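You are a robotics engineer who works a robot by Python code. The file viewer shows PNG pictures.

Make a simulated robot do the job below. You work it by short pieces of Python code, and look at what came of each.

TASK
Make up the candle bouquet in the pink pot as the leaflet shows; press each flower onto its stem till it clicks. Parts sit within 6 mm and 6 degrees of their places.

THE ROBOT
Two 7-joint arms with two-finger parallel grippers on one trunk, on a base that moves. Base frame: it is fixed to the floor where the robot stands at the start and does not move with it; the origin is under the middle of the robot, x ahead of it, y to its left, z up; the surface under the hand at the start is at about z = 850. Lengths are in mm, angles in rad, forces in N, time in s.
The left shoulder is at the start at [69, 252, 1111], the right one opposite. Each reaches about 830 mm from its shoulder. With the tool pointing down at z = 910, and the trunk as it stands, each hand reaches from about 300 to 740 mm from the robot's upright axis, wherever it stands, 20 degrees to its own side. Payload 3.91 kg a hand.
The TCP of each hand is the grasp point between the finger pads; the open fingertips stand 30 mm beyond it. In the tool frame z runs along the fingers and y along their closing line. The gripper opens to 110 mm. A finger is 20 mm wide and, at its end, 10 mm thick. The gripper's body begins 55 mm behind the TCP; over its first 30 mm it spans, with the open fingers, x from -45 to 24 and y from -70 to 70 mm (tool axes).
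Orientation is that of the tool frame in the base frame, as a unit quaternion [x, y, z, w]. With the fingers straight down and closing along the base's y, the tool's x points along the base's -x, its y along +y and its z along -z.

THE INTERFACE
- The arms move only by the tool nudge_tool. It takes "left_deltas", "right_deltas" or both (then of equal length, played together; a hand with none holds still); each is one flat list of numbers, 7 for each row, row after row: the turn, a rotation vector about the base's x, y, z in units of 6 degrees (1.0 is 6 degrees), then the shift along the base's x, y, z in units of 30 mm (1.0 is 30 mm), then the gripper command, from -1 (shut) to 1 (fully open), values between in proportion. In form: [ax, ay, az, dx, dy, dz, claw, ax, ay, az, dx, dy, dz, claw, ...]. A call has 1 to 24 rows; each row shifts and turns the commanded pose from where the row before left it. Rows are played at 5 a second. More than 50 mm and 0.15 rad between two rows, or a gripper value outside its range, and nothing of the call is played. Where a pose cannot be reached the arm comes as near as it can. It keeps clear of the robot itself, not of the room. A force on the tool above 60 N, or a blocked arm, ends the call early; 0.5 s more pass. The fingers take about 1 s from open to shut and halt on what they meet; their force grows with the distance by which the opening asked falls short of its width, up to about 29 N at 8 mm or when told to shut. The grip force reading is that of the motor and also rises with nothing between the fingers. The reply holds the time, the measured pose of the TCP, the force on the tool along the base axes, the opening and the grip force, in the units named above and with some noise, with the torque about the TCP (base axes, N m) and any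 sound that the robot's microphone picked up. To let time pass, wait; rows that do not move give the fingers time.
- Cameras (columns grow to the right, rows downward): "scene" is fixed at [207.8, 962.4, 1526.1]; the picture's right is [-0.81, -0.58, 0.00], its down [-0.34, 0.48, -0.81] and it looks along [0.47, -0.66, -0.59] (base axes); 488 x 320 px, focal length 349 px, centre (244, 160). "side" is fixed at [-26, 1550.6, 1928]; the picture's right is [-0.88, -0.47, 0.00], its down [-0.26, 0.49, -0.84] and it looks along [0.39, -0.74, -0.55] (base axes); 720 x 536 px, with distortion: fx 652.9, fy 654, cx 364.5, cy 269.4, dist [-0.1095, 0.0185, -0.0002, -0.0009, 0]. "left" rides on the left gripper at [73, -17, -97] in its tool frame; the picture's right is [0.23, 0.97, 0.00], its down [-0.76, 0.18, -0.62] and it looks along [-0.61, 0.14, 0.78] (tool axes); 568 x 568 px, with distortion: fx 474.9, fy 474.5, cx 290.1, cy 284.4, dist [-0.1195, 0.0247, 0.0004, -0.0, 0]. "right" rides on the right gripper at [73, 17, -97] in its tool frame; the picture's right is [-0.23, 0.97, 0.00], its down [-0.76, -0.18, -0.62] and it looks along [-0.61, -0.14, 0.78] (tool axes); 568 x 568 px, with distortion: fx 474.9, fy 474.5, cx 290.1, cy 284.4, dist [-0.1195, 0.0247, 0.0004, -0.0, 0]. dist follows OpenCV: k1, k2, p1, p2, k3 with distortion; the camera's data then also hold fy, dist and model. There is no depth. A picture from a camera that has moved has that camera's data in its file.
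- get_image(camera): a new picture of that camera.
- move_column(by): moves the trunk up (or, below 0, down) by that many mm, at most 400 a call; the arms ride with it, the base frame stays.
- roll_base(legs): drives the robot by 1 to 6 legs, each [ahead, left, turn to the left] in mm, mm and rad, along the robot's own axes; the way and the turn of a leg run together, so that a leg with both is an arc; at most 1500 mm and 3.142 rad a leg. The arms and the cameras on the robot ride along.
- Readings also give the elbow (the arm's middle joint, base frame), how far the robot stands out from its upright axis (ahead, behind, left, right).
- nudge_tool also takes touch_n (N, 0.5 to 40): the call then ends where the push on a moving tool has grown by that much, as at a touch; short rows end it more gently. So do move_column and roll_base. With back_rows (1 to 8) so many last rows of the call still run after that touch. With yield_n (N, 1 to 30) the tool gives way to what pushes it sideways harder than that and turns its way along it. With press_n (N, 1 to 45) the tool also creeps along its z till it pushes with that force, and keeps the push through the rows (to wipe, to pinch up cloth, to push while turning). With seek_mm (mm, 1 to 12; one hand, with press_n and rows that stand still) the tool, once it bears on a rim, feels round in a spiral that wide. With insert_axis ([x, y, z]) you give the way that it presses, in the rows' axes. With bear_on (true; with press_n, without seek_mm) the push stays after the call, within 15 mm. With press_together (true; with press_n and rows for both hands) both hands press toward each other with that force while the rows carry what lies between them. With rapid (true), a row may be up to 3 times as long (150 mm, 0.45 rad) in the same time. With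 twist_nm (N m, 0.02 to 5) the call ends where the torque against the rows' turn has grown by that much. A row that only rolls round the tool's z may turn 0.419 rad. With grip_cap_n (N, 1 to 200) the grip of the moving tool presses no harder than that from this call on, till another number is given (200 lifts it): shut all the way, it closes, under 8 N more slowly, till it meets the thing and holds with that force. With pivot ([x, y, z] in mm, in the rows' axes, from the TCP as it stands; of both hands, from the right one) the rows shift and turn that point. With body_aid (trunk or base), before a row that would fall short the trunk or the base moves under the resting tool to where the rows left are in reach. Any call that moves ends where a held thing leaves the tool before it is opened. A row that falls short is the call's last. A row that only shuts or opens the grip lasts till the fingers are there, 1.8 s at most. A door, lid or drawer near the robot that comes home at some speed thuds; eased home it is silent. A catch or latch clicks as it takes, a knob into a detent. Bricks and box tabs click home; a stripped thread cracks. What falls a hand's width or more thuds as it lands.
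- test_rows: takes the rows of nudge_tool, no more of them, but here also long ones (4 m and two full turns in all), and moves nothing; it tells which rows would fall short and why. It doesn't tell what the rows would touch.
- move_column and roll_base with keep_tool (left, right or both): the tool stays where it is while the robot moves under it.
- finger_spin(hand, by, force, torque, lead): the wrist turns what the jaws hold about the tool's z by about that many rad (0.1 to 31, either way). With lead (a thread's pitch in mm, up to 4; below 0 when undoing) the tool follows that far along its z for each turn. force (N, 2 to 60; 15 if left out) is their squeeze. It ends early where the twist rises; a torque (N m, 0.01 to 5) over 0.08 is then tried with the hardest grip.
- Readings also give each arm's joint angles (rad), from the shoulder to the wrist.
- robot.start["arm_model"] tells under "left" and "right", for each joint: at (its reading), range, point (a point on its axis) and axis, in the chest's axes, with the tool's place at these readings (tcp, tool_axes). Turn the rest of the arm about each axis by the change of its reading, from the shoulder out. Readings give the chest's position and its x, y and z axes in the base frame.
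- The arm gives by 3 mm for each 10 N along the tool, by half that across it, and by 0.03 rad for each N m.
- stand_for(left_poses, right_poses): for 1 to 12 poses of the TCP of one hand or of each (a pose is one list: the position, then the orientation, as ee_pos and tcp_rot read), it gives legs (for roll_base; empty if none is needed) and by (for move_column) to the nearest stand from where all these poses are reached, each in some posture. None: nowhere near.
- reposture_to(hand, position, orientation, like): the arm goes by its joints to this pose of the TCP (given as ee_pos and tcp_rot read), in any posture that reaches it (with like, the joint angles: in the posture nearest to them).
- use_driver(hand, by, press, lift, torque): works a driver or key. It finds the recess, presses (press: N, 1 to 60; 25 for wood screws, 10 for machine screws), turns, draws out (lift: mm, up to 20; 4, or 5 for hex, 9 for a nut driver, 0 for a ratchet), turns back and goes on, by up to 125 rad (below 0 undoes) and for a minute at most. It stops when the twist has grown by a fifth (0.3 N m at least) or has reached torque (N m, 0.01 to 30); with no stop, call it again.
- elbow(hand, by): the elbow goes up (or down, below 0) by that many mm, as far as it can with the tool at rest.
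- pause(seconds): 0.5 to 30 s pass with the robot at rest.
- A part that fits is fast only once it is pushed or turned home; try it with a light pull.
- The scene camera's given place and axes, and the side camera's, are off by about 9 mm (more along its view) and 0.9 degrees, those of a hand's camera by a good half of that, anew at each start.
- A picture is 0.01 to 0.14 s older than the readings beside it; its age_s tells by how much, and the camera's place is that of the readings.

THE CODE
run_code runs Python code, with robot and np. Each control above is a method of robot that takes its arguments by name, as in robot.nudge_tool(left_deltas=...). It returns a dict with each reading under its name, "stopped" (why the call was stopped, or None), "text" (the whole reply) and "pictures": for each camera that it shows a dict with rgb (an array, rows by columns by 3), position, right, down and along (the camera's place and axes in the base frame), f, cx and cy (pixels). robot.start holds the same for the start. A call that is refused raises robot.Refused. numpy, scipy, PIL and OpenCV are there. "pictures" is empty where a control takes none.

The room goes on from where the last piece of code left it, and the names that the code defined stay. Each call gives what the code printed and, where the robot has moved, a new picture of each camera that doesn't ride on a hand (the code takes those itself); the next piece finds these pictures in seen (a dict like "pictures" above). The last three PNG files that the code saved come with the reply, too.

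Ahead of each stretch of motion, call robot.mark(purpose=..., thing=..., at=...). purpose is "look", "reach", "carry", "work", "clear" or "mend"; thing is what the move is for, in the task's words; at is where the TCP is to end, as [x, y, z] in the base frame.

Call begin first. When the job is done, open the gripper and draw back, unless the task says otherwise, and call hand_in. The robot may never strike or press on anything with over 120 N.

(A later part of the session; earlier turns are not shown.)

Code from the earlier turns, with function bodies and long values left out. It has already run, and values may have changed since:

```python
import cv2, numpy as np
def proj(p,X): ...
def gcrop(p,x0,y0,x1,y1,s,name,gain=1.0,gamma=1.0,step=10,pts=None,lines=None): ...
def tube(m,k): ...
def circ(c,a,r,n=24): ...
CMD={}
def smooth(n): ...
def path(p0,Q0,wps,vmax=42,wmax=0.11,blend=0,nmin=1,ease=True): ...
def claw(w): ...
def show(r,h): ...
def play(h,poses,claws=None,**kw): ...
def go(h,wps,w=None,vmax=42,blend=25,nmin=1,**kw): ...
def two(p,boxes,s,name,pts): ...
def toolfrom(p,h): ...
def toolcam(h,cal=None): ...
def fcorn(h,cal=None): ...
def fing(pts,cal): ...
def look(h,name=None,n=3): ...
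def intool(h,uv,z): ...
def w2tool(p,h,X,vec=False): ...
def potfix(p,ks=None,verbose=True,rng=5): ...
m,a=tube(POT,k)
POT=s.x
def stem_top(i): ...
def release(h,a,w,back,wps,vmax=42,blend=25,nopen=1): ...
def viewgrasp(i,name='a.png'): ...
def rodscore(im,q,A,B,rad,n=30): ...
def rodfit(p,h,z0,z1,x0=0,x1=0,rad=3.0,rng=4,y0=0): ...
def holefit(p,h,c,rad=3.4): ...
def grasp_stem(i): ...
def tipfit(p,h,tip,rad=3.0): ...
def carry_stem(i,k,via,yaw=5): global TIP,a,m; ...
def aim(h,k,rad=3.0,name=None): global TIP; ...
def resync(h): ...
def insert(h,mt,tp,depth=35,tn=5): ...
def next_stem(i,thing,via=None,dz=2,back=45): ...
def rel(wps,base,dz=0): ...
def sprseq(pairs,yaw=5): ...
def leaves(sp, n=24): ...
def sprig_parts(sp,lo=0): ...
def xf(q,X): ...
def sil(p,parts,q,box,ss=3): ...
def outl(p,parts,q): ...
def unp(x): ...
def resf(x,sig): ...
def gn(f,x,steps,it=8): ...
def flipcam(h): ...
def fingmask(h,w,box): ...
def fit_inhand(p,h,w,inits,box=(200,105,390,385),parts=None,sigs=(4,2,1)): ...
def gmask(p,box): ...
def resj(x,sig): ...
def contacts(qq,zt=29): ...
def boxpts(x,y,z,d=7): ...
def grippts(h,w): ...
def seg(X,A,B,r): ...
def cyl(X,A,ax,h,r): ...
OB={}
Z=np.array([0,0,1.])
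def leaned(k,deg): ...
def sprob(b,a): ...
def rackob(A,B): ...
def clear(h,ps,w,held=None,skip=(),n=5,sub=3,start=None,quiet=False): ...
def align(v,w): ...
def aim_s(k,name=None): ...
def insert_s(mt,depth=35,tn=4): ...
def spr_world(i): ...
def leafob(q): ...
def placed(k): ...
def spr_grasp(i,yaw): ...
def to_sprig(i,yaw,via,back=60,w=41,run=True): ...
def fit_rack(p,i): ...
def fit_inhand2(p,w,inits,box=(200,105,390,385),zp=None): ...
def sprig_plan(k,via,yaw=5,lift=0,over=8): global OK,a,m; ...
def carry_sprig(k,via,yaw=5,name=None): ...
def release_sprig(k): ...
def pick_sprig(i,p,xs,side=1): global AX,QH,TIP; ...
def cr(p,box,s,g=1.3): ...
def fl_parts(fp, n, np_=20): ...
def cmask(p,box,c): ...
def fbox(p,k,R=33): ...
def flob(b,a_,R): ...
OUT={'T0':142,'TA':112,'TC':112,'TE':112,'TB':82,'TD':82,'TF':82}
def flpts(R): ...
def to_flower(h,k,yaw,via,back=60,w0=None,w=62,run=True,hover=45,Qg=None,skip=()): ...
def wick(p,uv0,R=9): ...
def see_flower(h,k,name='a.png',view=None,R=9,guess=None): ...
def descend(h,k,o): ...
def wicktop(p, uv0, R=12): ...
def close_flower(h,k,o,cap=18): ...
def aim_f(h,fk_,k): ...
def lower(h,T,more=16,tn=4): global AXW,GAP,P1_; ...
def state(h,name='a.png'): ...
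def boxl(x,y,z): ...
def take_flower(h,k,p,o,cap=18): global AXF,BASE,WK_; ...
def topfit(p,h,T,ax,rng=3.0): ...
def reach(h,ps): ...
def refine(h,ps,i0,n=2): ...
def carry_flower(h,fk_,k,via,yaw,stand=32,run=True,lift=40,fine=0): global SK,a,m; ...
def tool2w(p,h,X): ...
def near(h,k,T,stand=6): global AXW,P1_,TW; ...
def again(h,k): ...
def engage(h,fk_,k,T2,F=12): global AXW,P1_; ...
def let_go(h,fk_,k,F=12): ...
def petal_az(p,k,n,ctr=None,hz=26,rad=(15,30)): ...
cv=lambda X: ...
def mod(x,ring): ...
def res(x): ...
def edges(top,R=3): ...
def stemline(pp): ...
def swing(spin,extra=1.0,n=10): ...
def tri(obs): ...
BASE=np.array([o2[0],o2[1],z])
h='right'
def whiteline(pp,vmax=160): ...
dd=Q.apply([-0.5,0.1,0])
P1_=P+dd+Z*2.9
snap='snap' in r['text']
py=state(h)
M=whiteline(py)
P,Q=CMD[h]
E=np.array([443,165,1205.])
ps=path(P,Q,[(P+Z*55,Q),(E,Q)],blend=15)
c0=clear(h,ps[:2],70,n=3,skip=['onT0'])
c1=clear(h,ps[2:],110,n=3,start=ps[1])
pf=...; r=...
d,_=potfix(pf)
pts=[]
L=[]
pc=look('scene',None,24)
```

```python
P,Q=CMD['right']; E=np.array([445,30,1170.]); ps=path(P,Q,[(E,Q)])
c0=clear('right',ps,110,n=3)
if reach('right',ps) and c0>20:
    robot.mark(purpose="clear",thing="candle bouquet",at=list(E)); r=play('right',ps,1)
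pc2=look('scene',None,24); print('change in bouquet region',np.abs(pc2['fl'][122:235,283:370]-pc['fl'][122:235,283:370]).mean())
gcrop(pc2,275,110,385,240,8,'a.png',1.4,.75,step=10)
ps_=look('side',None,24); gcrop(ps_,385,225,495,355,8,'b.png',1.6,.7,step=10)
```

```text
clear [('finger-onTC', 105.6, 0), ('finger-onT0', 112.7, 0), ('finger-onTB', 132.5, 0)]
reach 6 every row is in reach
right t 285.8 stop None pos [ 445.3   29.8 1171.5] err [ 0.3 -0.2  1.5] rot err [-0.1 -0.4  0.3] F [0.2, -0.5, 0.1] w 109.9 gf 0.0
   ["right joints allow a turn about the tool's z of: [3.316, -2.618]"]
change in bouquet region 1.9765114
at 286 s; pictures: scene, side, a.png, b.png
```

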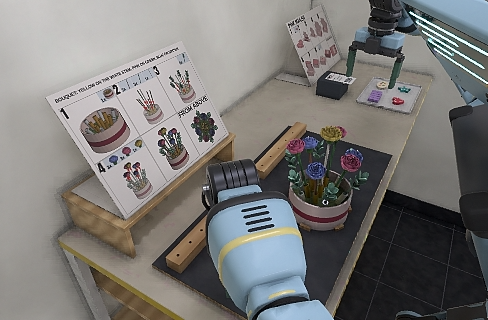

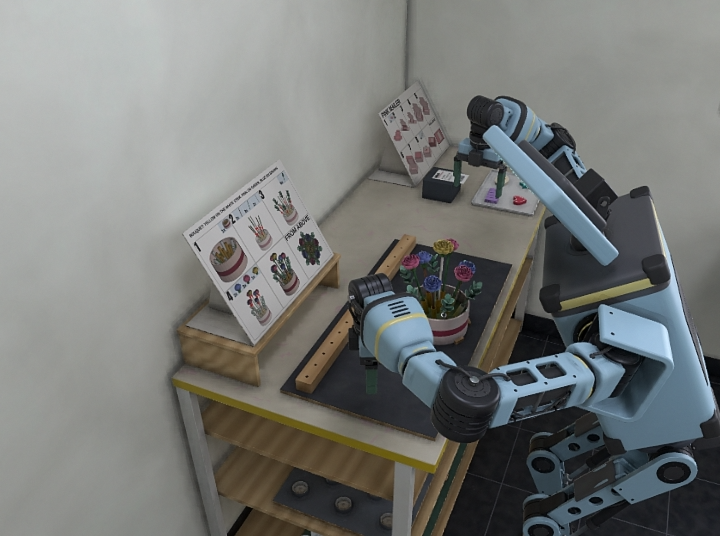

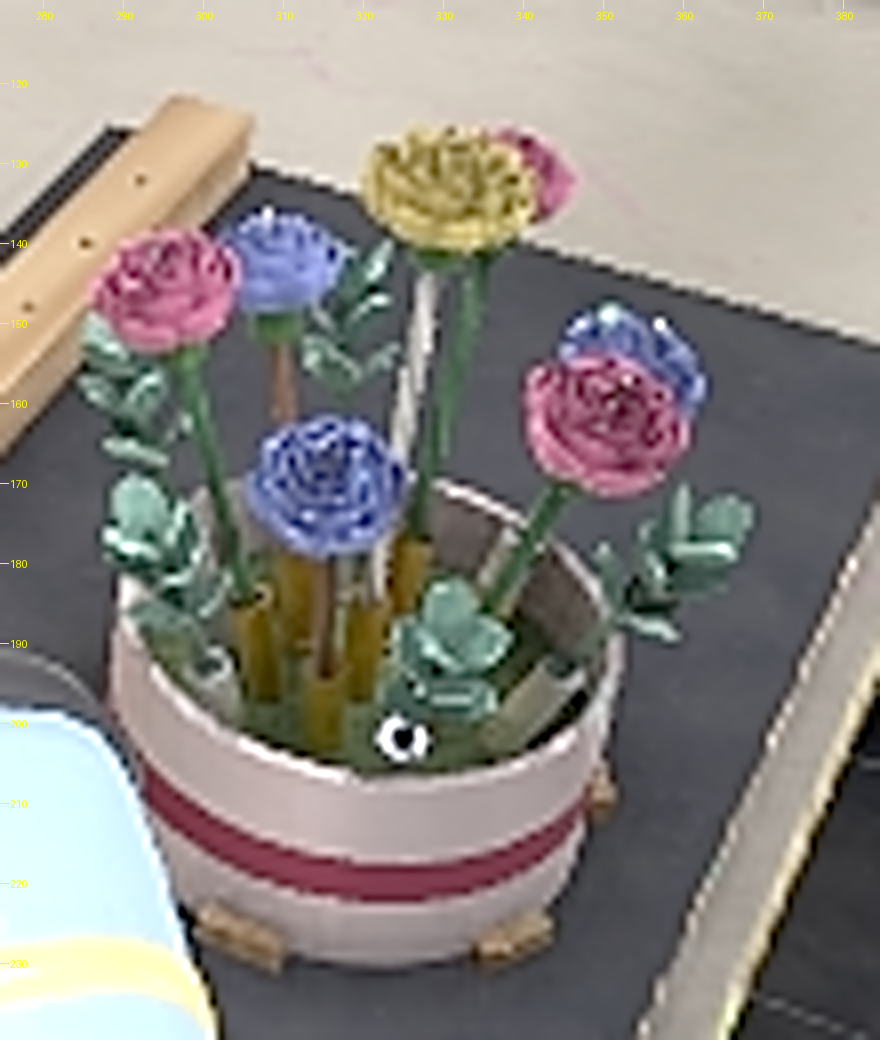

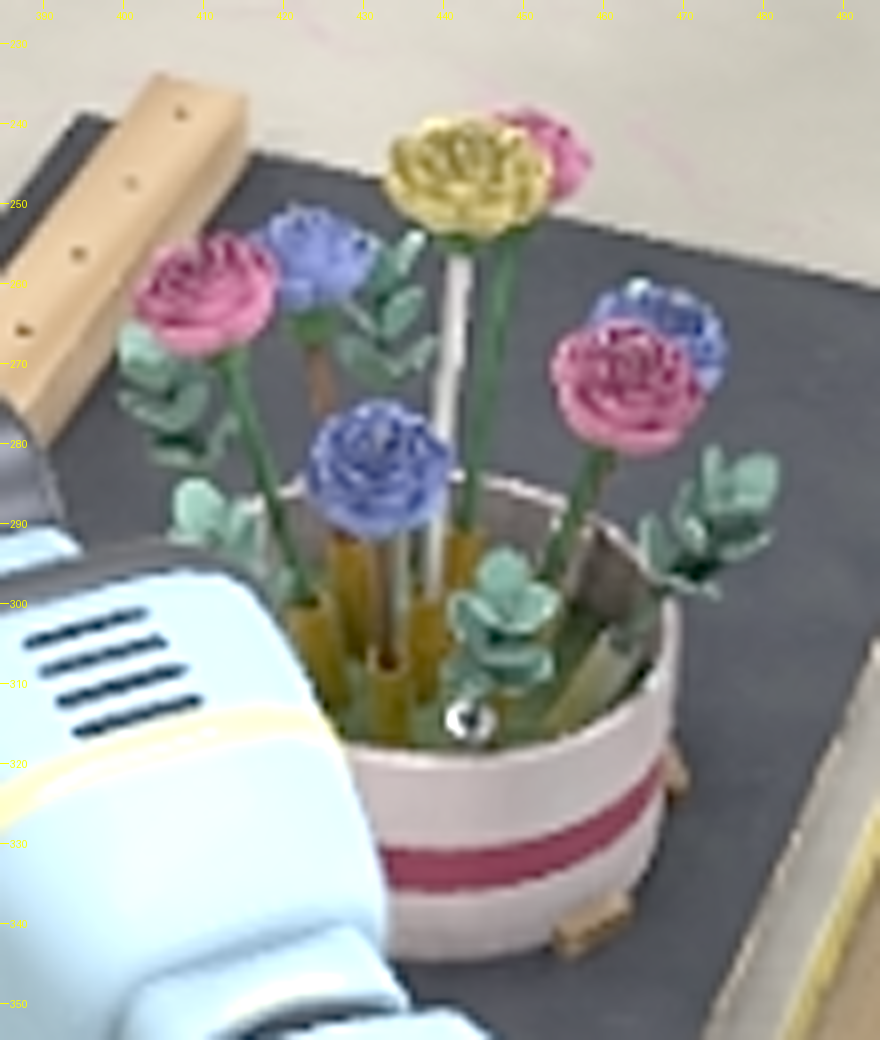

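Request:
hand_in()

```text
Handed in.
```

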